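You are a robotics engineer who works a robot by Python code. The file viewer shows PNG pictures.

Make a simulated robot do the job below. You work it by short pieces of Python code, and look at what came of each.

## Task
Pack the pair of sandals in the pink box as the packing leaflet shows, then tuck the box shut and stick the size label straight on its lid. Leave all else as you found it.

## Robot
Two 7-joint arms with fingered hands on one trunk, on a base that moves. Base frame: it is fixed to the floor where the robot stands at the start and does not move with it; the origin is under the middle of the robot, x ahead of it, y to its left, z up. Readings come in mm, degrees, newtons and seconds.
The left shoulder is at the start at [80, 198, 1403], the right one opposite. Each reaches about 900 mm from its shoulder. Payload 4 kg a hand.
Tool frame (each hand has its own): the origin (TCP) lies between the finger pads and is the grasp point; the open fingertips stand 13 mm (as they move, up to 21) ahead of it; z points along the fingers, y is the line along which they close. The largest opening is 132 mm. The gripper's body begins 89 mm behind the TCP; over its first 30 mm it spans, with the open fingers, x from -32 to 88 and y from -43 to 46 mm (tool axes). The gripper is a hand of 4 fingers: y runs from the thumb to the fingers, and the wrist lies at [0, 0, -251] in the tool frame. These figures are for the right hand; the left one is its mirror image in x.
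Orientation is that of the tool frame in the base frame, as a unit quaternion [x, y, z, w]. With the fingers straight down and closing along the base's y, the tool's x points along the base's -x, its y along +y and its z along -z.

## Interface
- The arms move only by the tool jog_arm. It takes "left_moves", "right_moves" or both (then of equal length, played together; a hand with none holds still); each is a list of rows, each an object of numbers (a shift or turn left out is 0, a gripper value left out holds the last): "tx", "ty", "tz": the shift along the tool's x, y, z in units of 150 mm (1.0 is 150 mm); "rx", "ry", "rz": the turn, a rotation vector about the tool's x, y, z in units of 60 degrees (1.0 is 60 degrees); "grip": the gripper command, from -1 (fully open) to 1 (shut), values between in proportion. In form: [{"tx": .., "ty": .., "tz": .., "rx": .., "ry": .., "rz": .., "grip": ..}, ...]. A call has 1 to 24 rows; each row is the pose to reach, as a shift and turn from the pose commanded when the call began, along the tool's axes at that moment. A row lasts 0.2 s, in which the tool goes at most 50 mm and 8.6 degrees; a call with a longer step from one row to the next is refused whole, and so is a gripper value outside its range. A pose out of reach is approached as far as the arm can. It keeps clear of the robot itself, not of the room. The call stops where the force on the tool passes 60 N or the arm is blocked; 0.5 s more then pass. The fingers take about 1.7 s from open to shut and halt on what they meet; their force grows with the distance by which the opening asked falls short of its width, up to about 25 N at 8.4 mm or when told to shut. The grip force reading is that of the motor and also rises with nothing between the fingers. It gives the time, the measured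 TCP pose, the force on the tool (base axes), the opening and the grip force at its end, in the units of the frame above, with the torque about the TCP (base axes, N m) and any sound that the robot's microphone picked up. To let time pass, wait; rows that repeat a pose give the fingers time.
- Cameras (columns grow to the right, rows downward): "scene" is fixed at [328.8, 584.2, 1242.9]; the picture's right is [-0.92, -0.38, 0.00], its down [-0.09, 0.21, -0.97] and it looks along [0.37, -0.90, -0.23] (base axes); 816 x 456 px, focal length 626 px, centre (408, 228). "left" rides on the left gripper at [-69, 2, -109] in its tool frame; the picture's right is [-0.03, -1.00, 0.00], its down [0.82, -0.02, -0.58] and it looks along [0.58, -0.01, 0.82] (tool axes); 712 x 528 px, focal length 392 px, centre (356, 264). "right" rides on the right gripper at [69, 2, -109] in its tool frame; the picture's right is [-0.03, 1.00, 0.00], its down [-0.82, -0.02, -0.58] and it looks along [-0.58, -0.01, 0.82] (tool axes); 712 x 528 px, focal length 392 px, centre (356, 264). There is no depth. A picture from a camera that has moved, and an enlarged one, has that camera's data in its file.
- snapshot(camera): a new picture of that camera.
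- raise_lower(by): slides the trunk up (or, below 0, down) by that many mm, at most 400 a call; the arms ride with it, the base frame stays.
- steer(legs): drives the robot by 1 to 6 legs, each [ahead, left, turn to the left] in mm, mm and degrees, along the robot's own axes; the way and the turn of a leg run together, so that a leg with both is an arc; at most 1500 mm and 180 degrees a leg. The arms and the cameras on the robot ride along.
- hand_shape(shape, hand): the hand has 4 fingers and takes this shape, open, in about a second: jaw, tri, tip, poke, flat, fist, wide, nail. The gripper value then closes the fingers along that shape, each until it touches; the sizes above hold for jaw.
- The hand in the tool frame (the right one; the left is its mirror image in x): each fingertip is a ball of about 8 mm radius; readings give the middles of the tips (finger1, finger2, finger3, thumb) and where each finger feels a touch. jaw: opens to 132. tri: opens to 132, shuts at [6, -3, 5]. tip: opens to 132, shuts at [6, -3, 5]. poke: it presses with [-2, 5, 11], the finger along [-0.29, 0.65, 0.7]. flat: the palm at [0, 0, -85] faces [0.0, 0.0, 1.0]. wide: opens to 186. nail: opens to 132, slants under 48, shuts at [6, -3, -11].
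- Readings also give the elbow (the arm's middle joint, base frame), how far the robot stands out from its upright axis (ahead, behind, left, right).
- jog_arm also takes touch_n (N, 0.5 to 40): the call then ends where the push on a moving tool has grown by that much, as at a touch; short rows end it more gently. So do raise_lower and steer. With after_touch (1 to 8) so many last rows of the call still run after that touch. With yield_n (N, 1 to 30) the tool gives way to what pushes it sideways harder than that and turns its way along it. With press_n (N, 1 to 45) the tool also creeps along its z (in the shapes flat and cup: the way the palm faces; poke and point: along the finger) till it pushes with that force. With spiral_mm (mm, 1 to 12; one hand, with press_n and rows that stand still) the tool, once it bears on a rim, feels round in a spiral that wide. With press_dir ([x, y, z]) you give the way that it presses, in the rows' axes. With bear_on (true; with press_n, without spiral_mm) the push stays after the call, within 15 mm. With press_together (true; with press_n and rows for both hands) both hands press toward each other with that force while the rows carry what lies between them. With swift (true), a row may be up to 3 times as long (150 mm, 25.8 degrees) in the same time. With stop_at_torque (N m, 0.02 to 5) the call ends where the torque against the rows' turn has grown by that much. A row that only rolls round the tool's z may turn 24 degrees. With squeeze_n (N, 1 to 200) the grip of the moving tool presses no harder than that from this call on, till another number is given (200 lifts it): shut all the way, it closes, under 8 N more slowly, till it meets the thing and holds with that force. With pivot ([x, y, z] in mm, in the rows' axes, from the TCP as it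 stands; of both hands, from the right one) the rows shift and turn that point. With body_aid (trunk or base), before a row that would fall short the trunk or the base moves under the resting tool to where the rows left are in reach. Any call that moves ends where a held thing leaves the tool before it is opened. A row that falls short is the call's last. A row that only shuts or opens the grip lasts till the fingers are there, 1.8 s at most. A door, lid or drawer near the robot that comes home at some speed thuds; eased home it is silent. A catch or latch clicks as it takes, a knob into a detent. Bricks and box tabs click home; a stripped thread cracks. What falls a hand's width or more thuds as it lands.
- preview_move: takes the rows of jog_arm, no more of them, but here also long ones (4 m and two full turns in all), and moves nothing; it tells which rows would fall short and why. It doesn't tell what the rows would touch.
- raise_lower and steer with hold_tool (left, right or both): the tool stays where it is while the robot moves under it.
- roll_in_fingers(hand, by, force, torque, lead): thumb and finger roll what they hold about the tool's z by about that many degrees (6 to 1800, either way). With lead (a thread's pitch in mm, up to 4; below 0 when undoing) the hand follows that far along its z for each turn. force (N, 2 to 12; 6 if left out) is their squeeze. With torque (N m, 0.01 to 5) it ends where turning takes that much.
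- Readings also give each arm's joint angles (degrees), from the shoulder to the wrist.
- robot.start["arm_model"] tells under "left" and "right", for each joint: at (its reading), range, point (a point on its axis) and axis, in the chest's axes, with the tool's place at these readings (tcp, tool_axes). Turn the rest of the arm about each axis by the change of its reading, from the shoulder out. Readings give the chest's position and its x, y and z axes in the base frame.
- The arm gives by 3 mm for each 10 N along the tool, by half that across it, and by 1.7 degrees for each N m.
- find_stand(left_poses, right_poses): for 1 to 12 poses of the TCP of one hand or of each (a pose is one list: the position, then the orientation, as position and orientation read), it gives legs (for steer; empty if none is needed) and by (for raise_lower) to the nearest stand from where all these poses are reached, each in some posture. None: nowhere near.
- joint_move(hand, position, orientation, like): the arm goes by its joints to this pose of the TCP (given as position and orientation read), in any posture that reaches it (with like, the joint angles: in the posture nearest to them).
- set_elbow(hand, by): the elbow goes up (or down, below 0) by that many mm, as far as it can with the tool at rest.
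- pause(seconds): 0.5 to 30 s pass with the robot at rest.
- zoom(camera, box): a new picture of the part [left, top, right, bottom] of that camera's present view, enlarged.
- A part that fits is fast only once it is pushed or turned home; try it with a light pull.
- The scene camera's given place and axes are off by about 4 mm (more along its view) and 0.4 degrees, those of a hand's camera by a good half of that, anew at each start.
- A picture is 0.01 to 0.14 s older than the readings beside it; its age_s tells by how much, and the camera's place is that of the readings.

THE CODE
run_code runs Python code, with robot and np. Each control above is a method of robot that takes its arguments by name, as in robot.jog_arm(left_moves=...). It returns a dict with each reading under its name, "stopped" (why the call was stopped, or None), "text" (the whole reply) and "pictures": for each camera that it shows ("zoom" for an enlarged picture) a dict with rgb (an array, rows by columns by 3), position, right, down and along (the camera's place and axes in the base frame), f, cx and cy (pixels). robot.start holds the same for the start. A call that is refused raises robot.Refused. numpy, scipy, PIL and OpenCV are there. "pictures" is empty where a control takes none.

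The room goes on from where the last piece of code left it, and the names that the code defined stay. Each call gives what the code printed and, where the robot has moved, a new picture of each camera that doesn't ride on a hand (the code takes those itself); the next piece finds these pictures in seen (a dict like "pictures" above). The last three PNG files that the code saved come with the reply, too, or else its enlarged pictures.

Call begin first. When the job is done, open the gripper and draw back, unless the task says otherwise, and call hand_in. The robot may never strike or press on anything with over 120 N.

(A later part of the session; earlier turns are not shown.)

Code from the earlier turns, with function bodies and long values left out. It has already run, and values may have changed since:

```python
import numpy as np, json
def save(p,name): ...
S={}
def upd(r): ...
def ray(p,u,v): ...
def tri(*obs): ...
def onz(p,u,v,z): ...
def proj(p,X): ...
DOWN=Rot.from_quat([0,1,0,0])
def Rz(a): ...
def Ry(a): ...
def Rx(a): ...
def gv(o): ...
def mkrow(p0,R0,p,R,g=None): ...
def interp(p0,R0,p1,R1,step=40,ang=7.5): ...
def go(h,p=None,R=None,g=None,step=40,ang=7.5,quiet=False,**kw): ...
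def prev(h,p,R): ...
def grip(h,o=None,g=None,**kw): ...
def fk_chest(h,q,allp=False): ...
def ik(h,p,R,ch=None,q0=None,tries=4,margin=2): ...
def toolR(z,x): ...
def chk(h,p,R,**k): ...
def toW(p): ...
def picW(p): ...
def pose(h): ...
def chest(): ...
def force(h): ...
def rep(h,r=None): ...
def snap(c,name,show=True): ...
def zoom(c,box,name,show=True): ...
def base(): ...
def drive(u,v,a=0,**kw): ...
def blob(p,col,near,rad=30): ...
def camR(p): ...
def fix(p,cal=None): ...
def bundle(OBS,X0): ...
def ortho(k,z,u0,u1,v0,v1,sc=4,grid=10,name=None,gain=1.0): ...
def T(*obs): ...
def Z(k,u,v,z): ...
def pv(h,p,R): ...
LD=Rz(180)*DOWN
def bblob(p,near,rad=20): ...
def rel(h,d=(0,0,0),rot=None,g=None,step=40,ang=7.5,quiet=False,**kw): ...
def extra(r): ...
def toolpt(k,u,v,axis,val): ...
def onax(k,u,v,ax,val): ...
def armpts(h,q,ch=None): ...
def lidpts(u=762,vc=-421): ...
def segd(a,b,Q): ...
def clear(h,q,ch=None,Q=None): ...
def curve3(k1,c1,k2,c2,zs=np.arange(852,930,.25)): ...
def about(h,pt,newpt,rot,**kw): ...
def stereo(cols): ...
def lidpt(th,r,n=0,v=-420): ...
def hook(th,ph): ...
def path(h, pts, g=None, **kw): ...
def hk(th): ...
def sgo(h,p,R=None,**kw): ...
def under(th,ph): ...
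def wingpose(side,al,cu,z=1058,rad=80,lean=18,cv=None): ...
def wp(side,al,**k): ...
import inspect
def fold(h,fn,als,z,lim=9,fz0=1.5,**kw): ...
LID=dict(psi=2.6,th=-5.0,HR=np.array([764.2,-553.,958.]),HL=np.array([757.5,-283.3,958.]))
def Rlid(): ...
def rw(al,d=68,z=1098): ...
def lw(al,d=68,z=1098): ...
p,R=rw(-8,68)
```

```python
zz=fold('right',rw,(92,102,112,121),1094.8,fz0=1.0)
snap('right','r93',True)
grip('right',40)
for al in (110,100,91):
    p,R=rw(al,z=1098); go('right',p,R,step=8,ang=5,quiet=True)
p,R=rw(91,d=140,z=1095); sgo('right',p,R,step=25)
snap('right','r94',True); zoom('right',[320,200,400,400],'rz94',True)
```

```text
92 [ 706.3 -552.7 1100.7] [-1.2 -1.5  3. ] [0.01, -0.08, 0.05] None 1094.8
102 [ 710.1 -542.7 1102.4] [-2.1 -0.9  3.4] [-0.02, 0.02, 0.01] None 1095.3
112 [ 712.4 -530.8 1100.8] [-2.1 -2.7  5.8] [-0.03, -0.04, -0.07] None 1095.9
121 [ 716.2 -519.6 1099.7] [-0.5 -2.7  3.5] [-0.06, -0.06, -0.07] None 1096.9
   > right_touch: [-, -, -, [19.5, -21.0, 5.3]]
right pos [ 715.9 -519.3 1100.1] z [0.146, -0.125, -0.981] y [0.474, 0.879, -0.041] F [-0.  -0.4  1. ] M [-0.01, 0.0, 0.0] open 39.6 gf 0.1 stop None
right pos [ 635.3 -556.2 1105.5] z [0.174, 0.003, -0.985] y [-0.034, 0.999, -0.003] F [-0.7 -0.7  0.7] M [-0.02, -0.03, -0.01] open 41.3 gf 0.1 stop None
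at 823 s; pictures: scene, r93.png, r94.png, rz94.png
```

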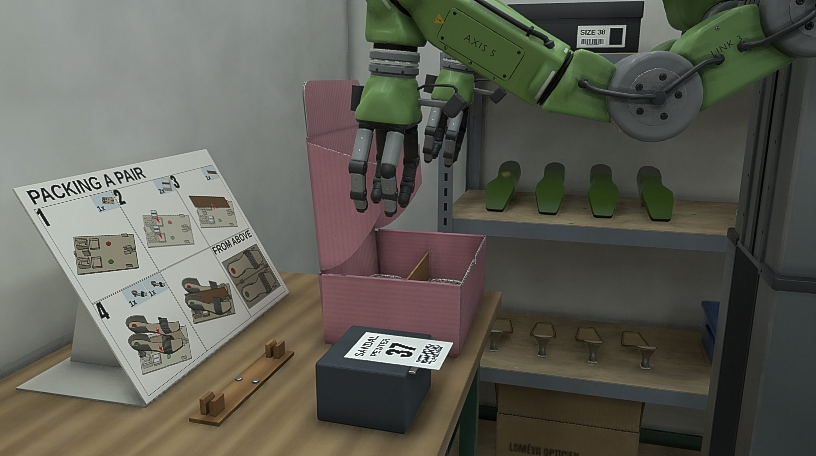

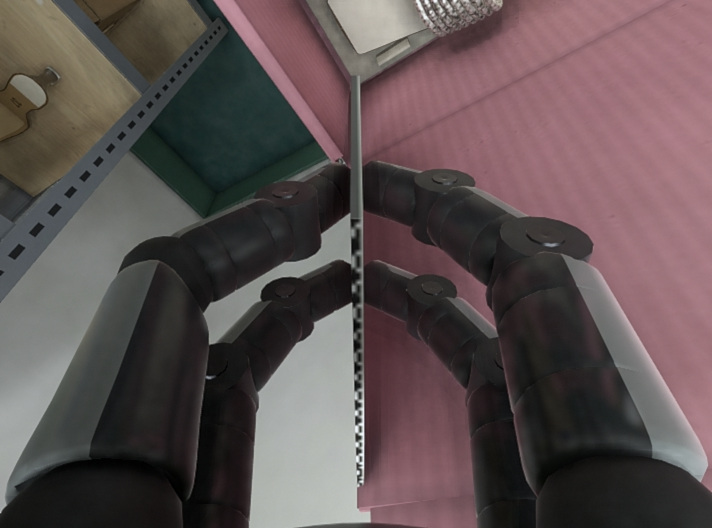

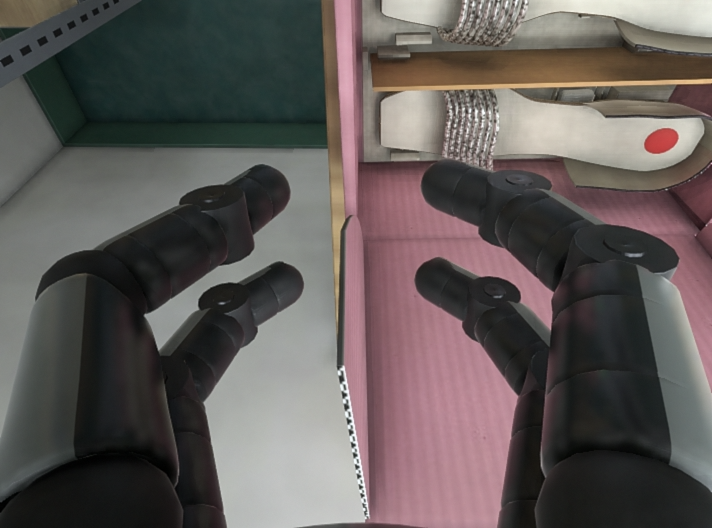

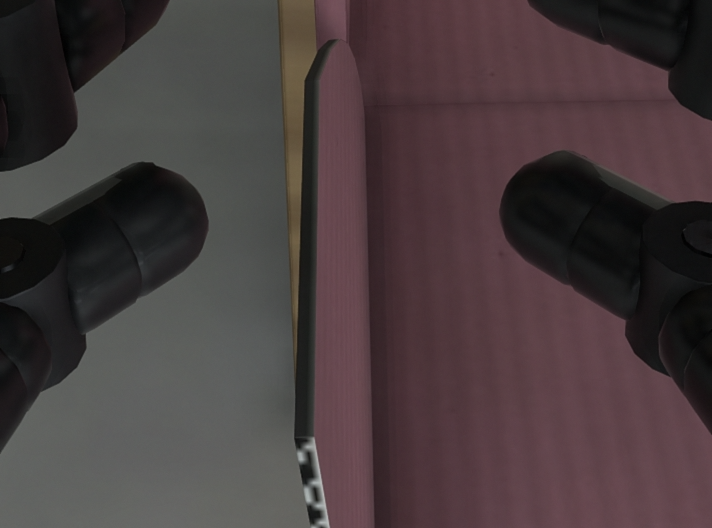

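```python
print('tip low',onax('rz94',312,80,2,1052),'tip top',onax('rz94',305,437,2,1122))
print('wall out/in',onax('r94',335,3,2,961),onax('r94',355,3,2,961),onax('r94',343,190,2,961),onax('r94',357,190,2,961), onax('rz94',316,10,2,961),onax('rz94',347,10,2,961))
print('divider end',onax('r94',372,88,2,927))
zoom('scene',[340,120,500,300],'sz28',True)
```

```text
tip low [ 672.5 -565.  1052. ] tip top [ 678.6 -564.7 1122. ]
wall out/in [ 597.3 -569.6  961. ] [ 597.3 -559.3  961. ] [ 711.4 -567.8  961. ] [ 711.4 -557.7  961. ] [ 723.6 -566.6  961. ] [ 723.6 -557.9  961. ]
divider end [ 652.8 -547.7  927. ]
at 823 s; pictures: sz28.png
```

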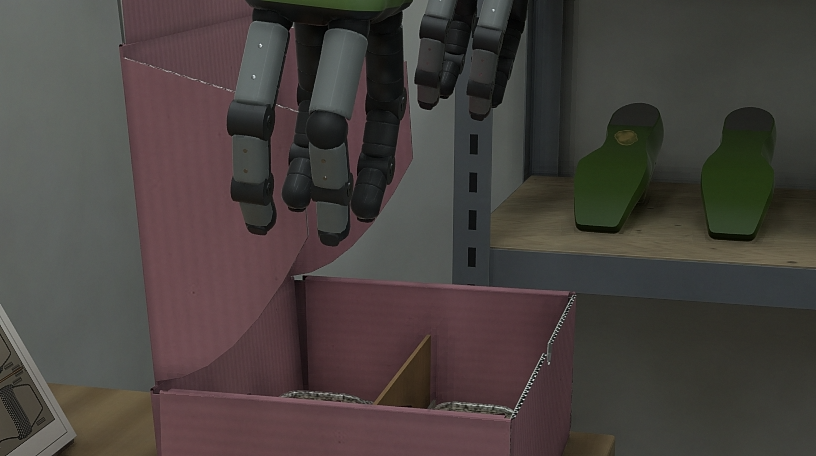

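```python
print(onax('sz28',122,58,1,-283),onax('sz28',157,379,1,-283),onax('sz28',153,390,1,-283),onax('sz28',292,278,1,-555))
print(T(('rz94',312,80),('sz28',412,160)))
print('front wall', onax('sz28',514,418,1,-281), onax('sz28',574,294,1,-569))
```

```text
[ 771.1 -283.  1151.2] [ 756.2 -283.   962.4] [ 759.  -283.   955.4] [ 763.3 -555.   959.5]
(array([ 672.9, -565. , 1051.8]), [0.2, 0.2])
front wall [ 541.5 -281.   958.6] [ 551.9 -569.   958.2]
at 823 s; pictures: none, as the robot has not moved
```

```python
LID.update(psi=0.85,th=-4.5,HR=np.array([761.5,-555.,958.]),HL=np.array([757.5,-284.,958.]))
p,R=rw(86,d=130); sgo('right',p,R,step=20)
p,R=rw(86,d=68); sgo('right',p,R,step=20,touch_n=3)
grip('right',14); grip('right',g=1)
zz=fold('right',rw,(95,104,112,119,125),1097.5,fz0=1.0)
snap('right','r95',True)
grip('right',40)
for al in (113,102,92):
    p,R=rw(al,z=1098); go('right',p,R,step=8,ang=5,quiet=True)
p,R=rw(92,d=135,z=1095); sgo('right',p,R,step=25)
snap('right','r96',True); zoom('right',[320,200,400,400],'rz96',True)
```

```text
right pos [ 643.9 -566.9 1107.8] z [0.18, 0.025, -0.983] y [-0.081, 0.997, 0.01] F [-0.3 -1.1 -1.1] M [-0.03, 0.01, 0.0] open 41.3 gf 0.0 stop None
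right pos [ 705.4 -562.1 1103.5] z [0.18, 0.013, -0.984] y [-0.082, 0.997, -0.002] F [0.5 0.  0.5] M [-0.02, 0.03, 0.02] open 41.3 gf 0.0 stop None
right pos [ 705.1 -562.  1103.8] z [0.181, 0.015, -0.983] y [-0.082, 0.997, -0.0] F [-1.2 -0.3 -0.5] M [0.01, -0.0, 0.03] open 12.3 gf 0.1 stop None
   > right_touch: [[18.0, 0.6, 3.4], [-18.5, 1.5, 4.8], [-18.5, -0.7, 4.1], [19.1, -2.1, 4.6]]
right pos [ 703.9 -560.3 1102.9] z [0.183, 0.017, -0.983] y [-0.084, 0.996, 0.001] F [0.3 1.3 0.1] M [0.02, 0.08, 0.05] open 0.1 gf 24.7 stop None
95 [ 706.  -548.8 1105.8] [-0.9  0.1  2.1] [-0.03, 0.15, 0.05] None 1097.5
104 [ 704.5 -538.8 1102.5] [-4.2  1.8  7.6] [0.04, 0.15, 0.08] None 1097.8
112 [ 709.7 -529.  1103. ] [-3.6  2.9  6.3] [0.03, 0.2, 0.15] None 1098.8
119 [ 713.1 -524.  1102.4] [-1.1  1.4  2.1] [0.0, 0.12, 0.14] None 1099.8
125 [ 717.4 -519.2 1103.9] [-0.4  0.7 -0.8] [0.05, 0.14, 0.18] None 1100.1
   > right_touch: [-, -, -, [21.8, -29.1, 4.6]]
right pos [ 717.1 -519.1 1104.3] z [0.144, -0.145, -0.979] y [0.562, 0.826, -0.039] F [-0.9 -0.1  0.7] M [-0.03, -0.02, 0.03] open 48.0 gf 0.1 stop None
right pos [ 637.6 -551.1 1104.1] z [0.185, -0.007, -0.983] y [0.021, 1.0, -0.003] F [-0.4 -0.1 -0.5] M [-0.03, 0.01, -0.02] open 40.1 gf 0.1 stop None
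at 841 s; pictures: scene, r95.png, r96.png, rz96.png
```

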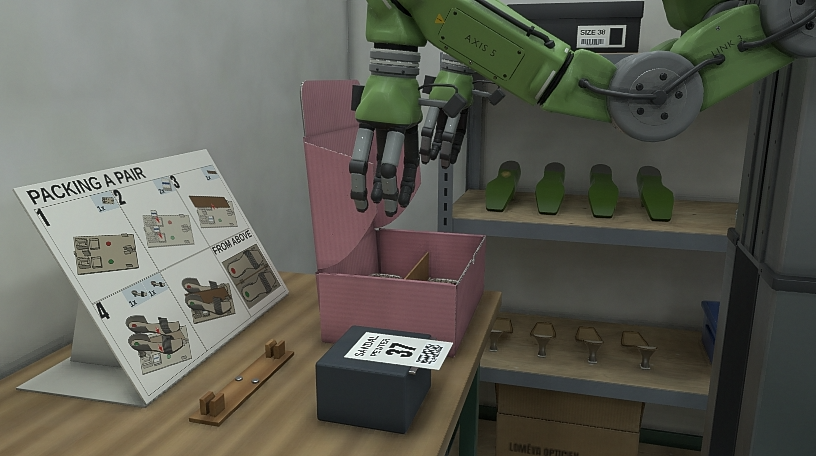

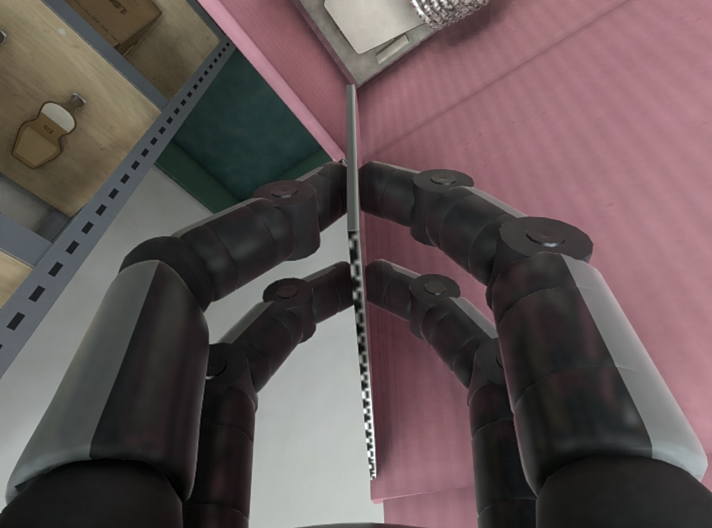

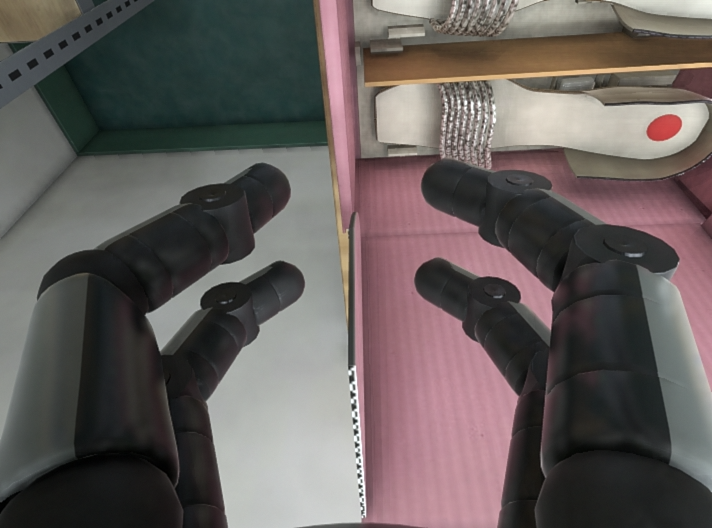

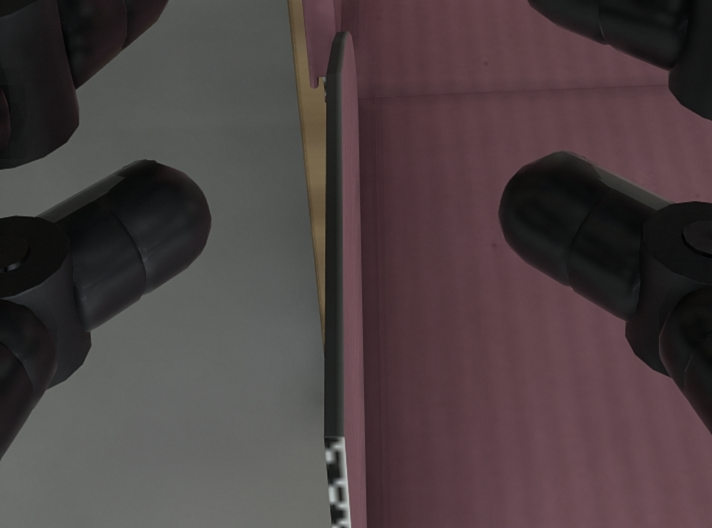

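```python
print('R tip low',onax('rz96',335,75,2,1052),'tip top',onax('rz96',335,437,2,1122))
print('R wall out/in',onax('r96',320,3,2,961),onax('r96',341,3,2,961),onax('rz96',304,10,2,961),onax('rz96',334,10,2,961))
p,R=lw(91,d=140,z=1095); sgo('left',[625,-230,1100],Ry(-8)*LD); sgo('left',p,R,step=25)
snap('left','l90',True); zoom('left',[320,200,400,400],'lz90',True)
```

```text
R tip low [ 673.6 -556.6 1052. ] tip top [ 680.3 -556.7 1122. ]
R wall out/in [ 599.7 -569.4  961. ] [ 600.2 -558.6  961. ] [ 726.9 -568.7  961. ] [ 727.3 -560.2  961. ]
left pos [ 621.7 -233.  1096. ] z [0.134, 0.004, -0.991] y [-0.0, -1.0, -0.004] F [ 0.5 -0.4  0.7] M [-0.0, -0.01, -0.01] open 38.8 gf 0.0 stop None
left pos [ 630.9 -285.7 1107.9] z [0.187, 0.005, -0.982] y [0.038, -0.999, 0.003] F [0.  0.3 0.2] M [0.0, 0.03, 0.01] open 38.8 gf 0.0 stop None
at 843 s; pictures: scene, l90.png, lz90.png
```

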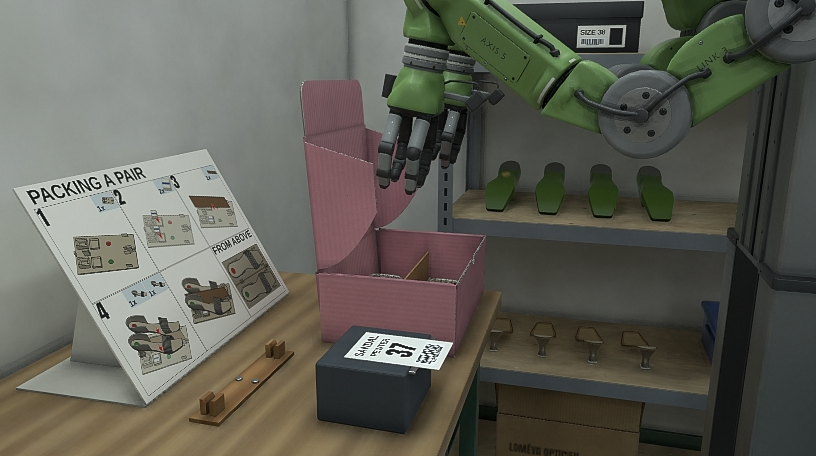

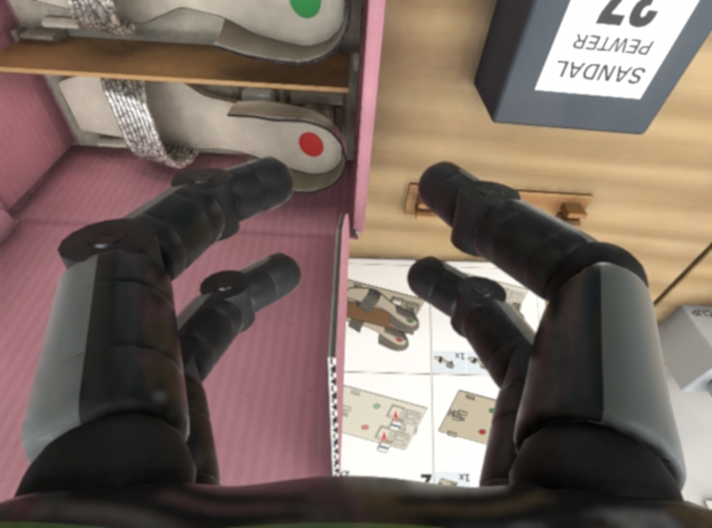

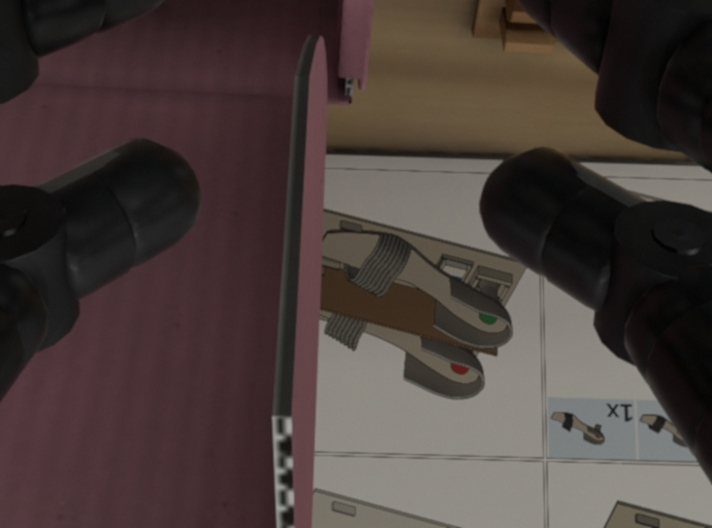

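```python
print('L tip low',onax('lz90',303,77,2,1052),'tip top',onax('lz90',282,417,2,1122))
print('L wall in/out',onax('l90',366,3,2,962),onax('l90',387,3,2,962),onax('lz90',343,10,2,962),onax('lz90',373,10,2,962))
print('cups',onax('l90',346,157,2,935),onax('l90',352,10,2,935),'div',onax('l90',349,91,2,927))
print('root',onax('lz90',322,300,0,768))
```

```text
L tip low [ 671.6 -295.3 1052. ] tip top [ 676.3 -295.5 1122. ]
L wall in/out [ 594.2 -288.1  962. ] [ 593.5 -277.2  962. ] [ 723.7 -285.5  962. ] [ 723.1 -277.   962. ]
cups [ 700.6 -294.3  935. ] [ 604.1 -295.3  935. ] div [ 654.2 -294.6  927. ]
root [ 768.  -287.5 1032. ]
at 843 s; pictures: none, as the robot has not moved
```

```python
zoom('scene',[280,70,420,290],'sz29',True)
```

```text
at 843 s; pictures: sz29.png
```

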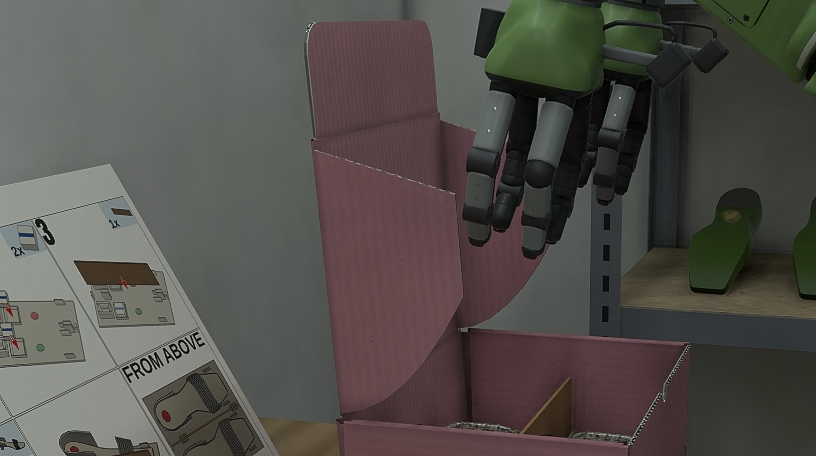

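```python
a=onax('sz29',313,150,1,-286); b=onax('sz29',341,413,1,-286); print(a,b, onax('sz29',461,331,1,-557), onax('sz29',440,113,1,-557))
th=-np.degrees(np.arctan2(a[0]-b[0],a[2]-b[2])); print(th)
LID.update(psi=0.3,th=th,HL=np.array([b[0]-1.5,-287.,958.]))
p,R=lw(94,d=125); sgo('left',p,R,step=20)
p,R=lw(94,d=68); sgo('left',p,R,step=20,touch_n=3)
grip('left',14); grip('left',g=1)
zz=fold('left',lw,(85,76,67,59),1097.7,fz0=1.0)
snap('left','l91',True)
grip('left',40)
for al in (70,81,91):
    p,R=lw(al,z=1098); go('left',p,R,step=8,ang=5,quiet=True)
p,R=lw(91,d=138,z=1095); sgo('left',p,R,step=25)
snap('left','l92',True); zoom('left',[320,200,400,400],'lz92',True)
```

```text
[ 777.1 -286.  1151.5] [ 762.8 -286.   961.5] [ 761.2 -557.   959.2] [ 778.5 -557.  1157.8]
-4.299925208004392
left pos [ 647.7 -297.5 1104.8] z [0.178, 0.022, -0.984] y [0.073, -0.997, -0.009] F [-0.5 -0.4  0.2] M [-0.03, -0.04, -0.01] open 38.8 gf 0.0 stop None
left pos [ 704.8 -292.8 1103.2] z [0.193, 0.016, -0.981] y [0.072, -0.997, -0.002] F [-0.1  0.  -0.7] M [-0.01, -0.01, 0.0] open 38.8 gf 0.0 stop None
left pos [ 704.8 -292.5 1103.3] z [0.195, 0.016, -0.981] y [0.072, -0.997, -0.001] F [-0.1 -0.5  0. ] M [0.01, 0.03, -0.01] open 14.5 gf 0.1 stop None
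   > left_touch: [[-18.3, 2.5, 4.4], [18.2, 2.1, 4.1], [17.4, -2.4, 5.1], [-17.5, -1.0, 4.8]]
left pos [ 704.3 -291.8 1101.3] z [0.193, 0.016, -0.981] y [0.072, -0.997, -0.002] F [ 0.2 -0.3  0.2] M [-0.02, 0.0, -0.03] open 0.0 gf 24.9 stop None
85 [ 704.7 -281.7 1101. ] [0.9 0.6 0.1] [-0.03, 0.03, 0.09] None 1097.7
76 [ 705.5 -270.  1105.9] [ 0.3 -0.4 -3.6] [-0.01, 0.09, 0.01] None 1097.5
67 [ 710.1 -262.6 1100.8] [ 0.8  0.  -1.2] [-0.01, 0.02, 0.07] None 1096.5
59 [ 712.8 -252.4 1101.4] [ 1.  -0.5 -2.3] [-0.05, -0.04, 0.08] None 1095.9
left pos [ 711.2 -252.4 1100.4] z [0.151, -0.132, -0.98] y [-0.51, -0.859, 0.038] F [-0.4 -0.2  0.2] M [-0.01, -0.02, 0.01] open 39.7 gf 0.0 stop None
left pos [ 633.8 -290.7 1107. ] z [0.188, 0.008, -0.982] y [0.016, -1.0, -0.005] F [-0.1 -0.2  0. ] M [-0.03, 0.03, -0.05] open 39.7 gf 0.1 stop None
at 860 s; pictures: scene, l91.png, l92.png, lz92.png
```

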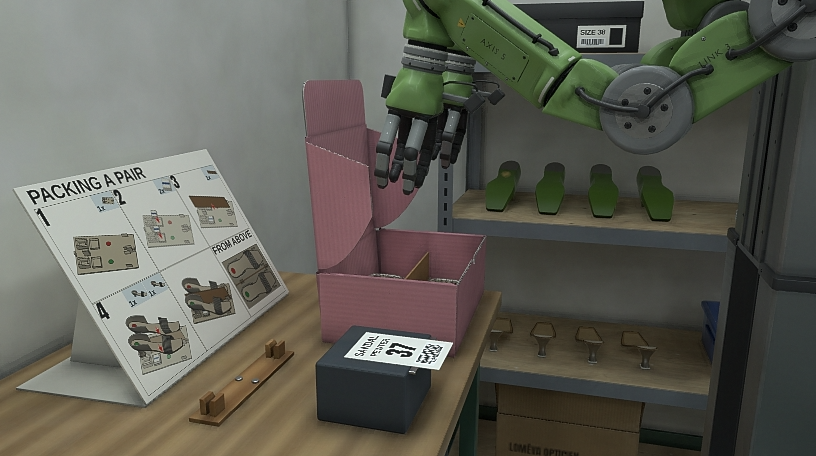

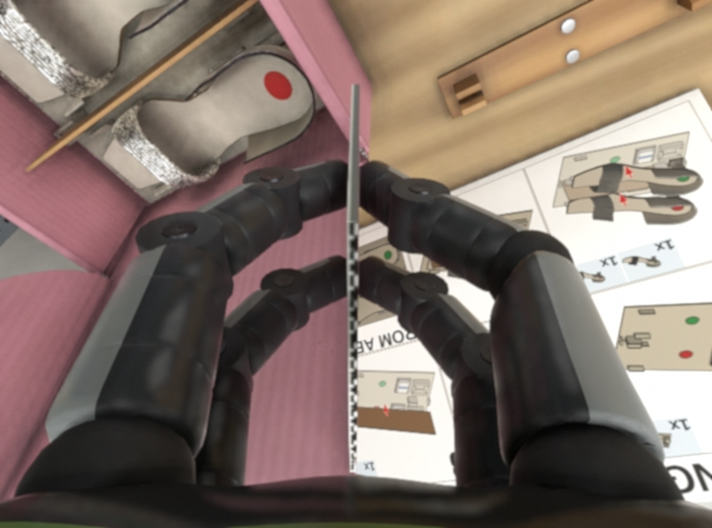

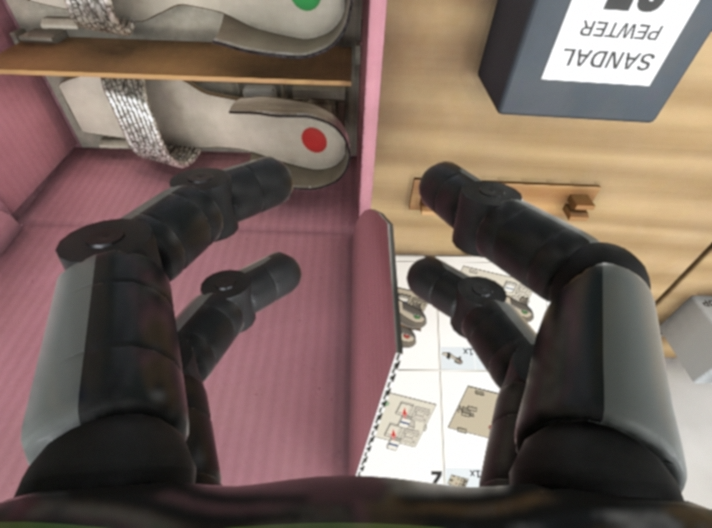

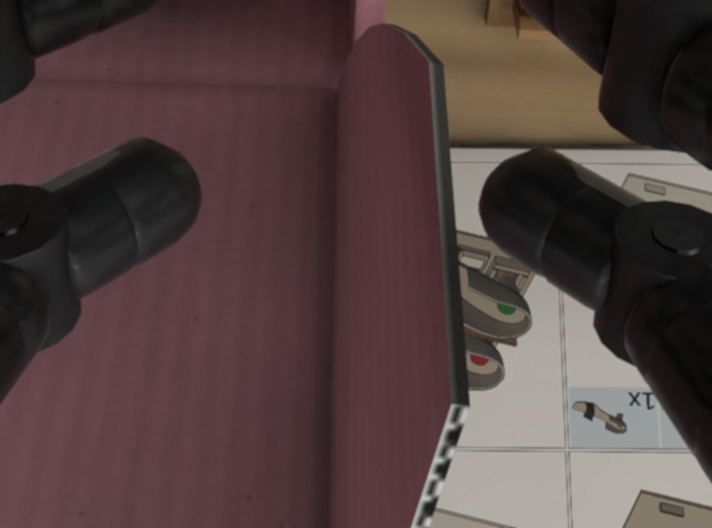

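```python
tl=onax('lz92',436,65,2,1051); print(tl, onax('lz92',459,405,2,1121))
print('wall',onax('l92',368,3,2,962),onax('l92',388,3,2,962),onax('l92',360,200,2,962),onax('l92',373,200,2,962))
p,R=lw(81,d=135); sgo('left',p,R,step=20)
p,R=lw(81,d=68); sgo('left',p,R,step=20,touch_n=3)
grip('left',14); grip('left',g=1)
zz=fold('left',lw,(91,101,110,118,124),1097,fz0=1.5)
snap('left','l93',True)
grip('left',44)
for al in (113,102,91):
    p,R=lw(al,z=1098); go('left',p,R,step=8,ang=5,quiet=True)
p,R=lw(91,d=138,z=1095); sgo('left',p,R,step=25)
snap('left','l94',True); zoom('left',[320,200,400,400],'lz94',True)
```

```text
[ 670.8 -274.7 1051. ] [ 674.4 -275.1 1121. ]
wall [ 598.1 -289.1  962. ] [ 597.6 -278.8  962. ] [ 723.3 -286.7  962. ] [ 722.9 -277.   962. ]
left pos [ 639.2 -266.  1105.1] z [0.18, -0.048, -0.982] y [-0.15, -0.988, 0.021] F [ 0.1 -0.   0. ] M [-0.02, 0.0, -0.01] open 39.7 gf 0.1 stop None
left pos [ 705.2 -277.4 1102.7] z [0.181, -0.032, -0.983] y [-0.145, -0.989, 0.005] F [ 0.1 -0.4  0.1] M [-0.05, -0.01, -0.02] open 39.7 gf 0.0 stop None
left pos [ 705.3 -277.6 1103. ] z [0.181, -0.032, -0.983] y [-0.145, -0.989, 0.005] F [-0.3  0.  -0.1] M [0.0, 0.0, 0.01] open 13.8 gf 0.1 stop None
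   > left_touch: [[-19.0, 2.2, 5.2], [18.2, 2.4, 3.8], [18.9, -1.6, 5.6], [-18.5, -0.8, 4.2]]
left pos [ 704.7 -276.4 1102.8] z [0.181, -0.032, -0.983] y [-0.145, -0.989, 0.005] F [-0.5  0.7 -0.3] M [0.01, 0.05, 0.03] open 0.0 gf 25.4 stop None
91 [ 704.8 -289.1 1101.6] [-0.9  0.2  0.6] [0.01, 0.04, 0.07] None 1097
101 [ 703.5 -300.6 1102.2] [-0.6 -0.5  1.6] [0.01, -0.06, -0.08] None 1096.8
110 [ 709.2 -310.7 1101. ] [-1.7 -0.6  4.2] [-0.03, 0.02, -0.04] None 1096.8
118 [ 713.1 -318.  1101.7] [ 0.2 -1.   1.2] [0.03, -0.04, -0.06] None 1097.5
124 [ 714.6 -325.3 1100.8] [0.2 2.4 1.2] [0.06, -0.11, -0.05] None 1097.4
   > left_touch: [-, -, -, [-21.0, -32.3, 3.1]]
left pos [ 713.8 -325.2 1098.9] z [0.137, 0.146, -0.98] y [0.562, -0.826, -0.044] F [-0.3  0.2 -0.2] M [0.01, 0.02, -0.03] open 53.7 gf 0.0 stop None
left pos [ 634.2 -290.2 1105.7] z [0.188, 0.005, -0.982] y [0.026, -1.0, -0.001] F [ 0.4 -0.4  0.2] M [0.0, 0.01, 0.0] open 44.4 gf 0.0 stop None
at 879 s; pictures: scene, l93.png, l94.png, lz94.png
```

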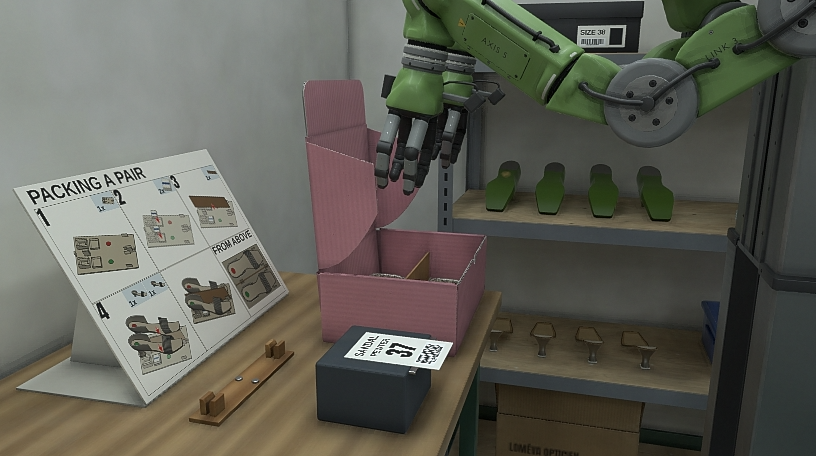

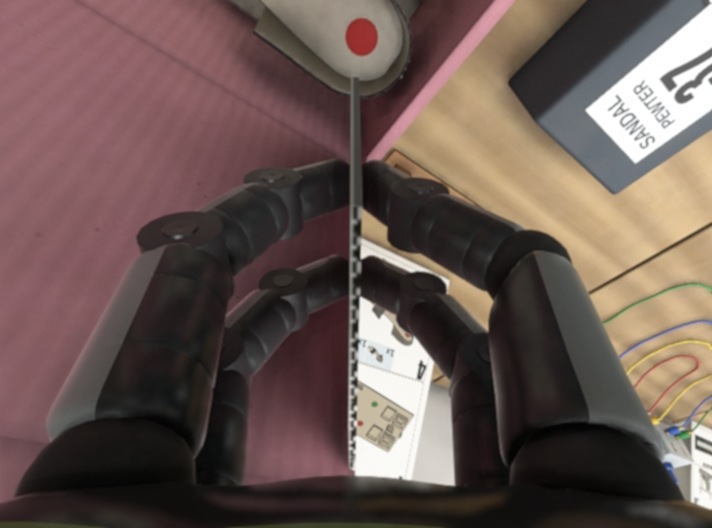

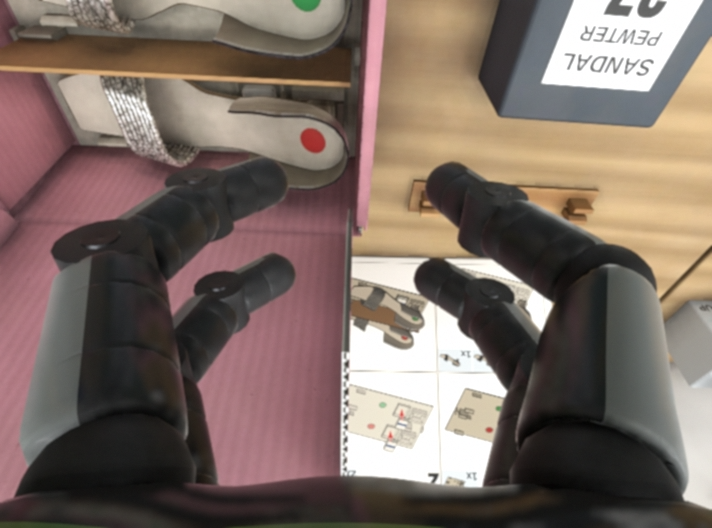

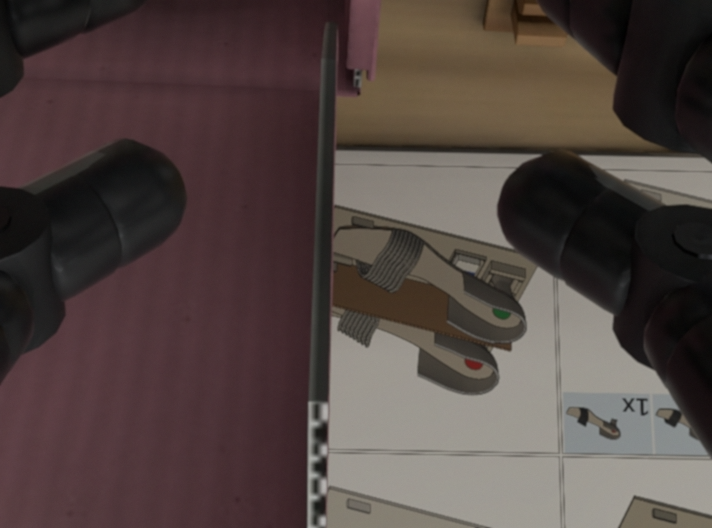

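```python
print('tip low',onax('lz94',321,62,2,1051),onax('lz94',335,62,2,1051),'top',onax('lz94',309,402,2,1121),onax('lz94',328,402,2,1121))
print('wall in/out',onax('l94',368,3,2,962),onax('l94',387,3,2,962),onax('lz94',351,8,2,962),onax('lz94',381,8,2,962))
print('cups',onax('l94',347,155,2,935),onax('l94',353,10,2,935),'div',onax('l94',350,86,2,927))
```

```text
tip low [ 670.4 -295.  1051. ] [ 670.2 -292.3 1051. ] top [ 674.7 -294.8 1121. ] [ 674.5 -292.1 1121. ]
wall in/out [ 596.7 -288.9  962. ] [ 596.2 -279.1  962. ] [ 725.1 -286.6  962. ] [ 724.6 -278.   962. ]
cups [ 701.1 -296.5  935. ] [ 606.6 -296.5  935. ] div [ 653.1 -296.4  927. ]
at 879 s; pictures: none, as the robot has not moved
```

```python
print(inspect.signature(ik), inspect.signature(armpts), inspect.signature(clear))
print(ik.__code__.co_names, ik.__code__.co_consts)
am=robot.start['arm_model']['right']
print([j['range'] for j in am['joints']] if 'joints' in am else am)
print(chest(), S['trunk travel left (down, up)'])
```

```text
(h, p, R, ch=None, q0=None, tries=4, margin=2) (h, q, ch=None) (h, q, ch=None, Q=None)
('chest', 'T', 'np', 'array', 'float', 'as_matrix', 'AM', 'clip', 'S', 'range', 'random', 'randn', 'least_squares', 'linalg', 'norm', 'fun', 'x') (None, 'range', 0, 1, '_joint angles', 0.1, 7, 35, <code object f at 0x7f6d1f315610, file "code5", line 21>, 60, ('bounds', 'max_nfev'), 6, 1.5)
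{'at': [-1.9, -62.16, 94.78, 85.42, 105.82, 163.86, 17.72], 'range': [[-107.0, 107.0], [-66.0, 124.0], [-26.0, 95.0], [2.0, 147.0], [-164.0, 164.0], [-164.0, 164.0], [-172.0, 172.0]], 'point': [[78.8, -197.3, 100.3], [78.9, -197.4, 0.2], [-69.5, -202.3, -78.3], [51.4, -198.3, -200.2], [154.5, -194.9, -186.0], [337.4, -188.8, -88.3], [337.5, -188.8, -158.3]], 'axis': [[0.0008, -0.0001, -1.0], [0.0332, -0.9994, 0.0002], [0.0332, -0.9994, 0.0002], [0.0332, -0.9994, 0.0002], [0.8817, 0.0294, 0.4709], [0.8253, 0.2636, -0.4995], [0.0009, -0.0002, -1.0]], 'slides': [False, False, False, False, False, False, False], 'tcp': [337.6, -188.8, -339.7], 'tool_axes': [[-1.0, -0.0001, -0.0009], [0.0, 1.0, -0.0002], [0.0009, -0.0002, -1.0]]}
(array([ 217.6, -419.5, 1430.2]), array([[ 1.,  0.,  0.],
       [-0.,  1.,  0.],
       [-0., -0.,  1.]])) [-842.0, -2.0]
at 879 s; pictures: none, as the robot has not moved
```

```python
HN=np.array([761.,-424.,958.])
def flap_pose(th,be,lead=0,s=62,v=-424,roll=90):
    t=np.radians(th); b=np.radians(th+be)
    p=np.array([HN[0]-198*np.sin(t)-s*np.sin(b),v,HN[2]+198*np.cos(t)+s*np.cos(b)])
    return p, Ry(-(th+be+lead))*Rz(roll)*DOWN
print((Ry(-30)*Rz(90)*DOWN).as_matrix().round(2))
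seq=[(0,0,28),(0,20,20),(0,45,10),(0,70,0),(0,95,-5),(-3,123,-10)]
for roll in (90,-90):
  for bu,bv in ((160,-300),(100,-300),(40,-300),(100,-420),(40,-420),(100,-220)):
    ch=(np.array([bu,bv,1430.]),np.eye(3)); q=np.array(S['right_joint angles'],float); out=[]
    for th,be,ld in seq:
        p,R=flap_pose(th,be,ld,roll=roll); e,q=ik('right',p,R,ch=ch,q0=q,tries=2); out.append((round(float(e),1),q.round(0).astype(int).tolist()))
    print(roll,bu,bv); 
    for o in out: print('    ',o)
```

```text
[[-0.  -0.9  0.5]
 [-1.   0.   0. ]
 [-0.  -0.5 -0.9]]
90 160 -300
     (0.0, [-10, -7, 89, 47, 130, 127, -37])
     (0.0, [-12, -24, 85, 71, 135, 114, -28])
     (0.0, [-15, -38, 73, 94, 141, 90, -14])
     (0.0, [-18, -45, 57, 106, 142, 59, 5])
     (0.0, [-19, -36, 28, 110, 114, 26, 51])
     (0.0, [-17, -19, 9, 95, 25, 34, 135])
90 100 -300
     (0.0, [-9, 11, 74, 41, 133, 122, -35])
     (0.0, [-10, -6, 75, 62, 137, 111, -28])
     (0.0, [-12, -22, 67, 84, 143, 89, -16])
     (0.0, [-14, -31, 55, 96, 147, 59, 0])
     (0.0, [-15, -25, 29, 100, 125, 24, 41])
     (0.0, [-14, -9, 8, 87, 21, 32, 141])
90 40 -300
     (0.0, [-8, 29, 57, 36, 138, 116, -32])
     (0.0, [-9, 10, 62, 55, 140, 107, -27])
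     (0.0, [-11, -7, 59, 75, 146, 87, -16])
     (0.0, [-12, -17, 49, 87, 150, 59, -2])
     (0.0, [-13, -14, 26, 91, 132, 22, 35])
     (38.0, [-4, 9, -12, 94, 162, -17, 25])
90 100 -420
     (0.0, [-23, 21, 66, 37, 128, 121, -23])
     (0.0, [-26, 4, 69, 56, 128, 111, -16])
     (0.0, [-30, -12, 64, 75, 128, 92, -3])
     (0.0, [-34, -21, 54, 85, 123, 68, 17])
     (0.0, [-36, -18, 34, 88, 96, 44, 57])
     (0.0, [-33, -2, 13, 74, 38, 48, 113])
90 40 -420
     (0.0, [-20, 38, 48, 32, 134, 113, -19])
     (0.0, [-23, 19, 55, 50, 132, 106, -15])
     (0.0, [-26, 2, 54, 69, 132, 88, -4])
     (0.0, [-29, -7, 46, 79, 129, 65, 14])
     (0.0, [-30, -6, 26, 82, 101, 38, 56])
     (0.0, [-28, 11, 4, 67, 33, 45, 120])
90 100 -220
     (0.0, [1, 10, 75, 42, 138, 123, -43])
     (0.0, [1, -8, 75, 64, 144, 111, -37])
     (0.0, [1, -24, 67, 86, 155, 88, -27])
     (0.0, [1, -3, 5, 128, 162, 70, -21])
     (0.0, [1, -56, 82, 62, 154, -4, 28])
     (15.0, [5, -1, -12, 102, 162, -24, 30])
-90 160 -300
     (0.0, [-10, 7, 60, 74, 115, 147, 127])
     (0.0, [-12, -4, 53, 95, 123, 132, 139])
     (0.0, [-15, -15, 40, 115, 135, 105, 157])
     (7.1, [-16, -3, -10, 145, 143, 77, 170])
     (45.8, [-10, -12, -12, 140, 162, 40, 170])
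     (96.0, [-10, -11, -12, 129, 162, 18, 170])
-90 100 -300
     (0.0, [-9, 19, 53, 62, 125, 135, 136])
     (0.0, [-10, 6, 52, 81, 131, 123, 144])
     (0.0, [-12, -8, 44, 101, 140, 99, 158])
     (3.7, [-14, 7, -12, 136, 146, 74, 170])
     (42.0, [-9, -2, -12, 131, 162, 40, 170])
     (93.8, [-9, -2, -12, 121, 162, 18, 170])
-90 40 -300
     (0.0, [-8, 33, 43, 50, 134, 123, 144])
     (0.0, [-9, 17, 46, 69, 137, 114, 149])
     (0.0, [-11, 2, 42, 88, 143, 93, 160])
     (3.3, [-11, 16, -12, 125, 149, 70, 170])
     (41.3, [-9, 8, -12, 120, 162, 39, 170])
     (94.5, [-8, 8, -12, 111, 162, 18, 170])
-90 100 -420
     (0.0, [-23, 27, 47, 57, 121, 131, 150])
     (0.0, [-26, 13, 47, 74, 122, 121, 157])
     (0.0, [-30, 2, 38, 94, 124, 101, 170])
     (30.1, [-31, 18, -12, 129, 128, 89, 170])
     (70.8, [-20, 3, -12, 126, 162, 39, 170])
     (104.5, [-20, 3, -12, 115, 162, 16, 170])
-90 40 -420
     (0.0, [-20, 42, 36, 45, 130, 119, 157])
     (0.0, [-23, 25, 41, 63, 129, 112, 161])
     (0.0, [-26, 17, 24, 91, 129, 97, 170])
     (31.5, [-26, 24, -12, 119, 136, 82, 170])
     (66.6, [-19, 12, -12, 116, 162, 38, 170])
     (103.8, [-18, 12, -12, 106, 162, 16, 170])
-90 100 -220
     (0.0, [1, 17, 55, 62, 130, 135, 129])
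     (0.0, [1, 4, 53, 82, 138, 123, 137])
     (0.0, [1, -10, 45, 102, 151, 98, 149])
     (0.0, [1, -3, 4, 129, 162, 70, 159])
     (37.9, [-2, -3, -12, 132, 162, 40, 170])
     (95.5, [-2, -2, -12, 122, 162, 20, 170])
at 879 s; pictures: none, as the robot has not moved
```

```python
sgo('left',[625,-235,1100],Ry(-8)*LD); sgo('left',[632,-185,1095],Ry(-5)*LD)
drive(100,-420,0); print(base(),chest()[0])
rep('left'); rep('right')
for p,g in (([640,-470,1150],20),([690,-424,1235],30),([780,-424,1247],30),([779,-424,1217],28)):
    R=Ry(-g)*Rz(90)*DOWN; chk('right',p,R); print(pv('right',p,R))
zoom('scene',[280,70,420,290],'sz30',True)
```

```text
left pos [ 625.2 -235.2 1099.1] z [0.136, -0.0, -0.991] y [-0.007, -1.0, -0.0] F [-0.5 -0.  -1. ] M [-0.01, -0.02, -0.03] open 44.4 gf 0.0 stop None
left pos [ 632.3 -185.1 1096.4] z [0.086, 0.005, -0.996] y [-0.002, -1.0, -0.005] F [-0.3  0.3 -0.2] M [-0.01, 0.05, 0.0] open 44.5 gf 0.0 stop None
base [ 101.2 -421.    -0.5] None
[ 101.2 -421.    -0.5] [  96.6 -418.3 1425.3]
left pos [ 509.7 -185.5 1097.4] z [0.088, 0.005, -0.996] y [-0.002, -1.0, -0.005] F [0.4 0.7 0.1] M [-0.0, -0.01, -0.02] open 44.5 gf 0.1 stop None
right pos [ 515.7 -552.4 1103.7] z [0.185, -0.007, -0.983] y [0.023, 1.0, -0.003] F [ 0.4  0.2 -0.4] M [0.01, -0.02, -0.02] open 40.1 gf 0.1 stop None
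right [ 640 -470 1150] err 0.0 [-21.4 -14.6  89.4  47.2 125.9 129.8 -28.7]
every row is in reach
right [ 690 -424 1235] err 0.0 [-26.6   2.4  84.8  42.2 121.6 127.5 -25. ]
every row is in reach
right [ 780 -424 1247] err 0.0 [-22.2  28.6  61.9  35.  128.2 120.2 -23.3]
every row is in reach
right [ 779 -424 1217] err 0.0 [-21.9  27.4  59.7  35.3 130.  118.6 -21.9]
every row is in reach
at 884 s; pictures: scene, sz30.png
```

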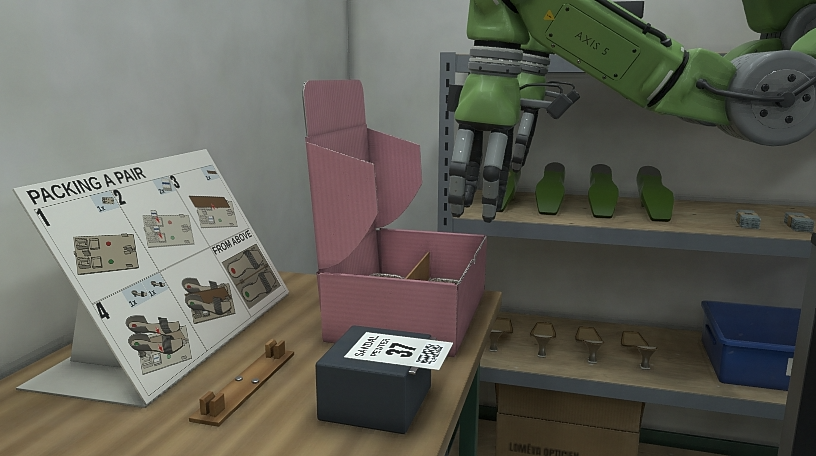

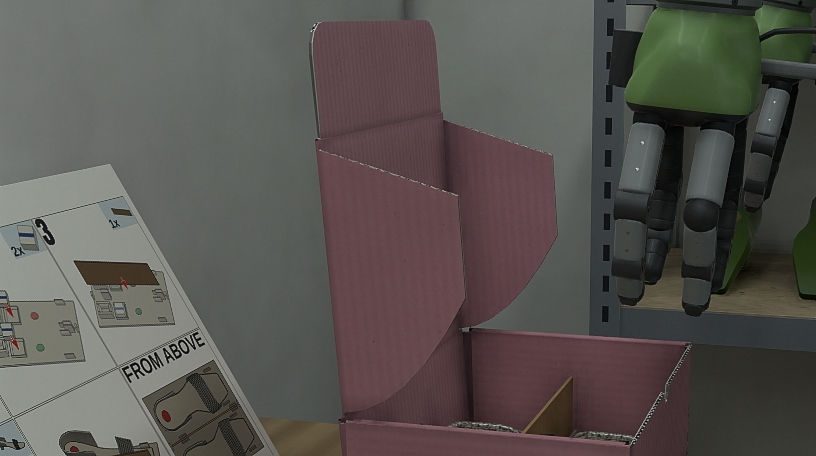

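```python
print('L flap',onax('sz30',312,38,1,-291),onax('sz30',318,139,1,-288),'hinge',onax('sz30',340,421,1,-285))
print('R flap',onax('sz30',434,35,1,-553),onax('sz30',442,113,1,-556),'hinge',onax('sz30',463,331,1,-559))
sgo('right',[580,-500,1150],Ry(-18)*Rz(45)*DOWN,g=gv(52))
sgo('right',[640,-440,1215],Ry(-28)*Rz(90)*DOWN)
sgo('right',[700,-424,1250],Ry(-28)*Rz(90)*DOWN)
snap('right','r100',True)
```

```text
L flap [ 777.  -291.  1227.4] [ 773.9 -288.  1159. ] hinge [ 763.3 -285.   955.7]
R flap [ 781.6 -553.  1225.6] [ 776.3 -556.  1157.9] hinge [ 759.9 -559.   958.9]
right pos [ 583.  -501.5 1150.2] z [0.309, 0.002, -0.951] y [-0.672, 0.708, -0.216] F [-0.4 -1.  -0.4] M [-0.0, -0.03, -0.04] open 51.7 gf 0.1 stop None
right pos [ 639.2 -439.  1215.8] z [0.466, -0.0, -0.885] y [-0.885, -0.004, -0.466] F [-0.7 -0.  -0.9] M [-0.04, -0.03, 0.02] open 51.8 gf 0.0 stop None
right pos [ 700.3 -423.3 1250.8] z [0.465, -0.002, -0.885] y [-0.885, -0.002, -0.465] F [ 0.8 -0.4  0.4] M [0.01, -0.02, 0.0] open 51.8 gf 0.1 stop None
at 889 s; pictures: scene, r100.png
```

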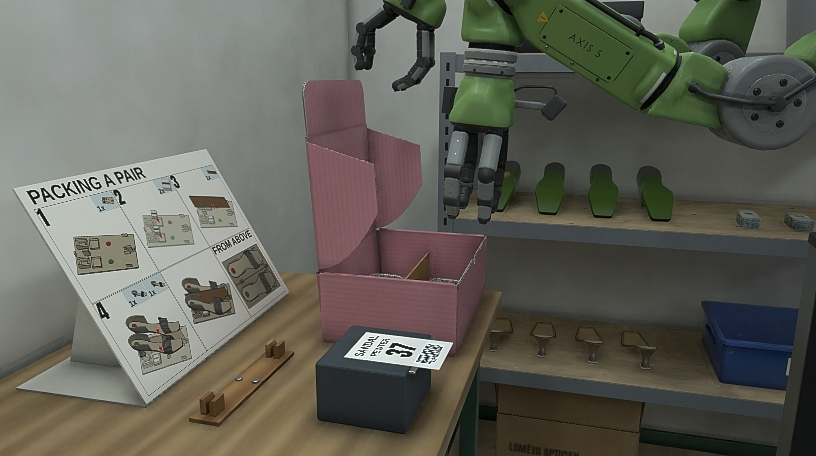

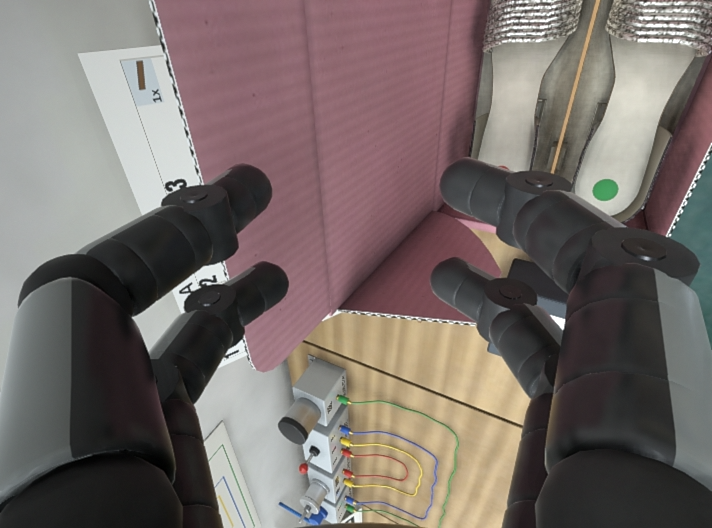

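```python
R=Ry(-26)*Rz(90)*DOWN
sgo('right',[776,-424,1250],R,step=25,touch_n=3)
sgo('right',[776,-424,1218],R,step=15,touch_n=3)
grip('right',20)
zoom('scene',[280,0,440,180],'sz31',True); snap('right','r101',True)
```

```text
right pos [ 778.5 -425.6 1249. ] z [0.444, 0.002, -0.896] y [-0.896, 0.011, -0.444] F [ 0.2  0.4 -0.6] M [0.01, -0.04, 0.04] open 51.8 gf 0.1 stop None
right pos [ 774.4 -423.8 1218.6] z [0.437, -0.007, -0.899] y [-0.899, -0.002, -0.437] F [-1.   0.4 -0.1] M [-0.01, 0.0, 0.0] open 51.8 gf 0.1 stop None
right pos [ 774.5 -423.9 1218.6] z [0.437, -0.007, -0.899] y [-0.899, -0.002, -0.437] F [-0.1 -0.7 -0.2] M [0.0, 0.0, 0.0] open 18.6 gf 0.0 stop None
at 896 s; pictures: scene, sz31.png, r101.png
```

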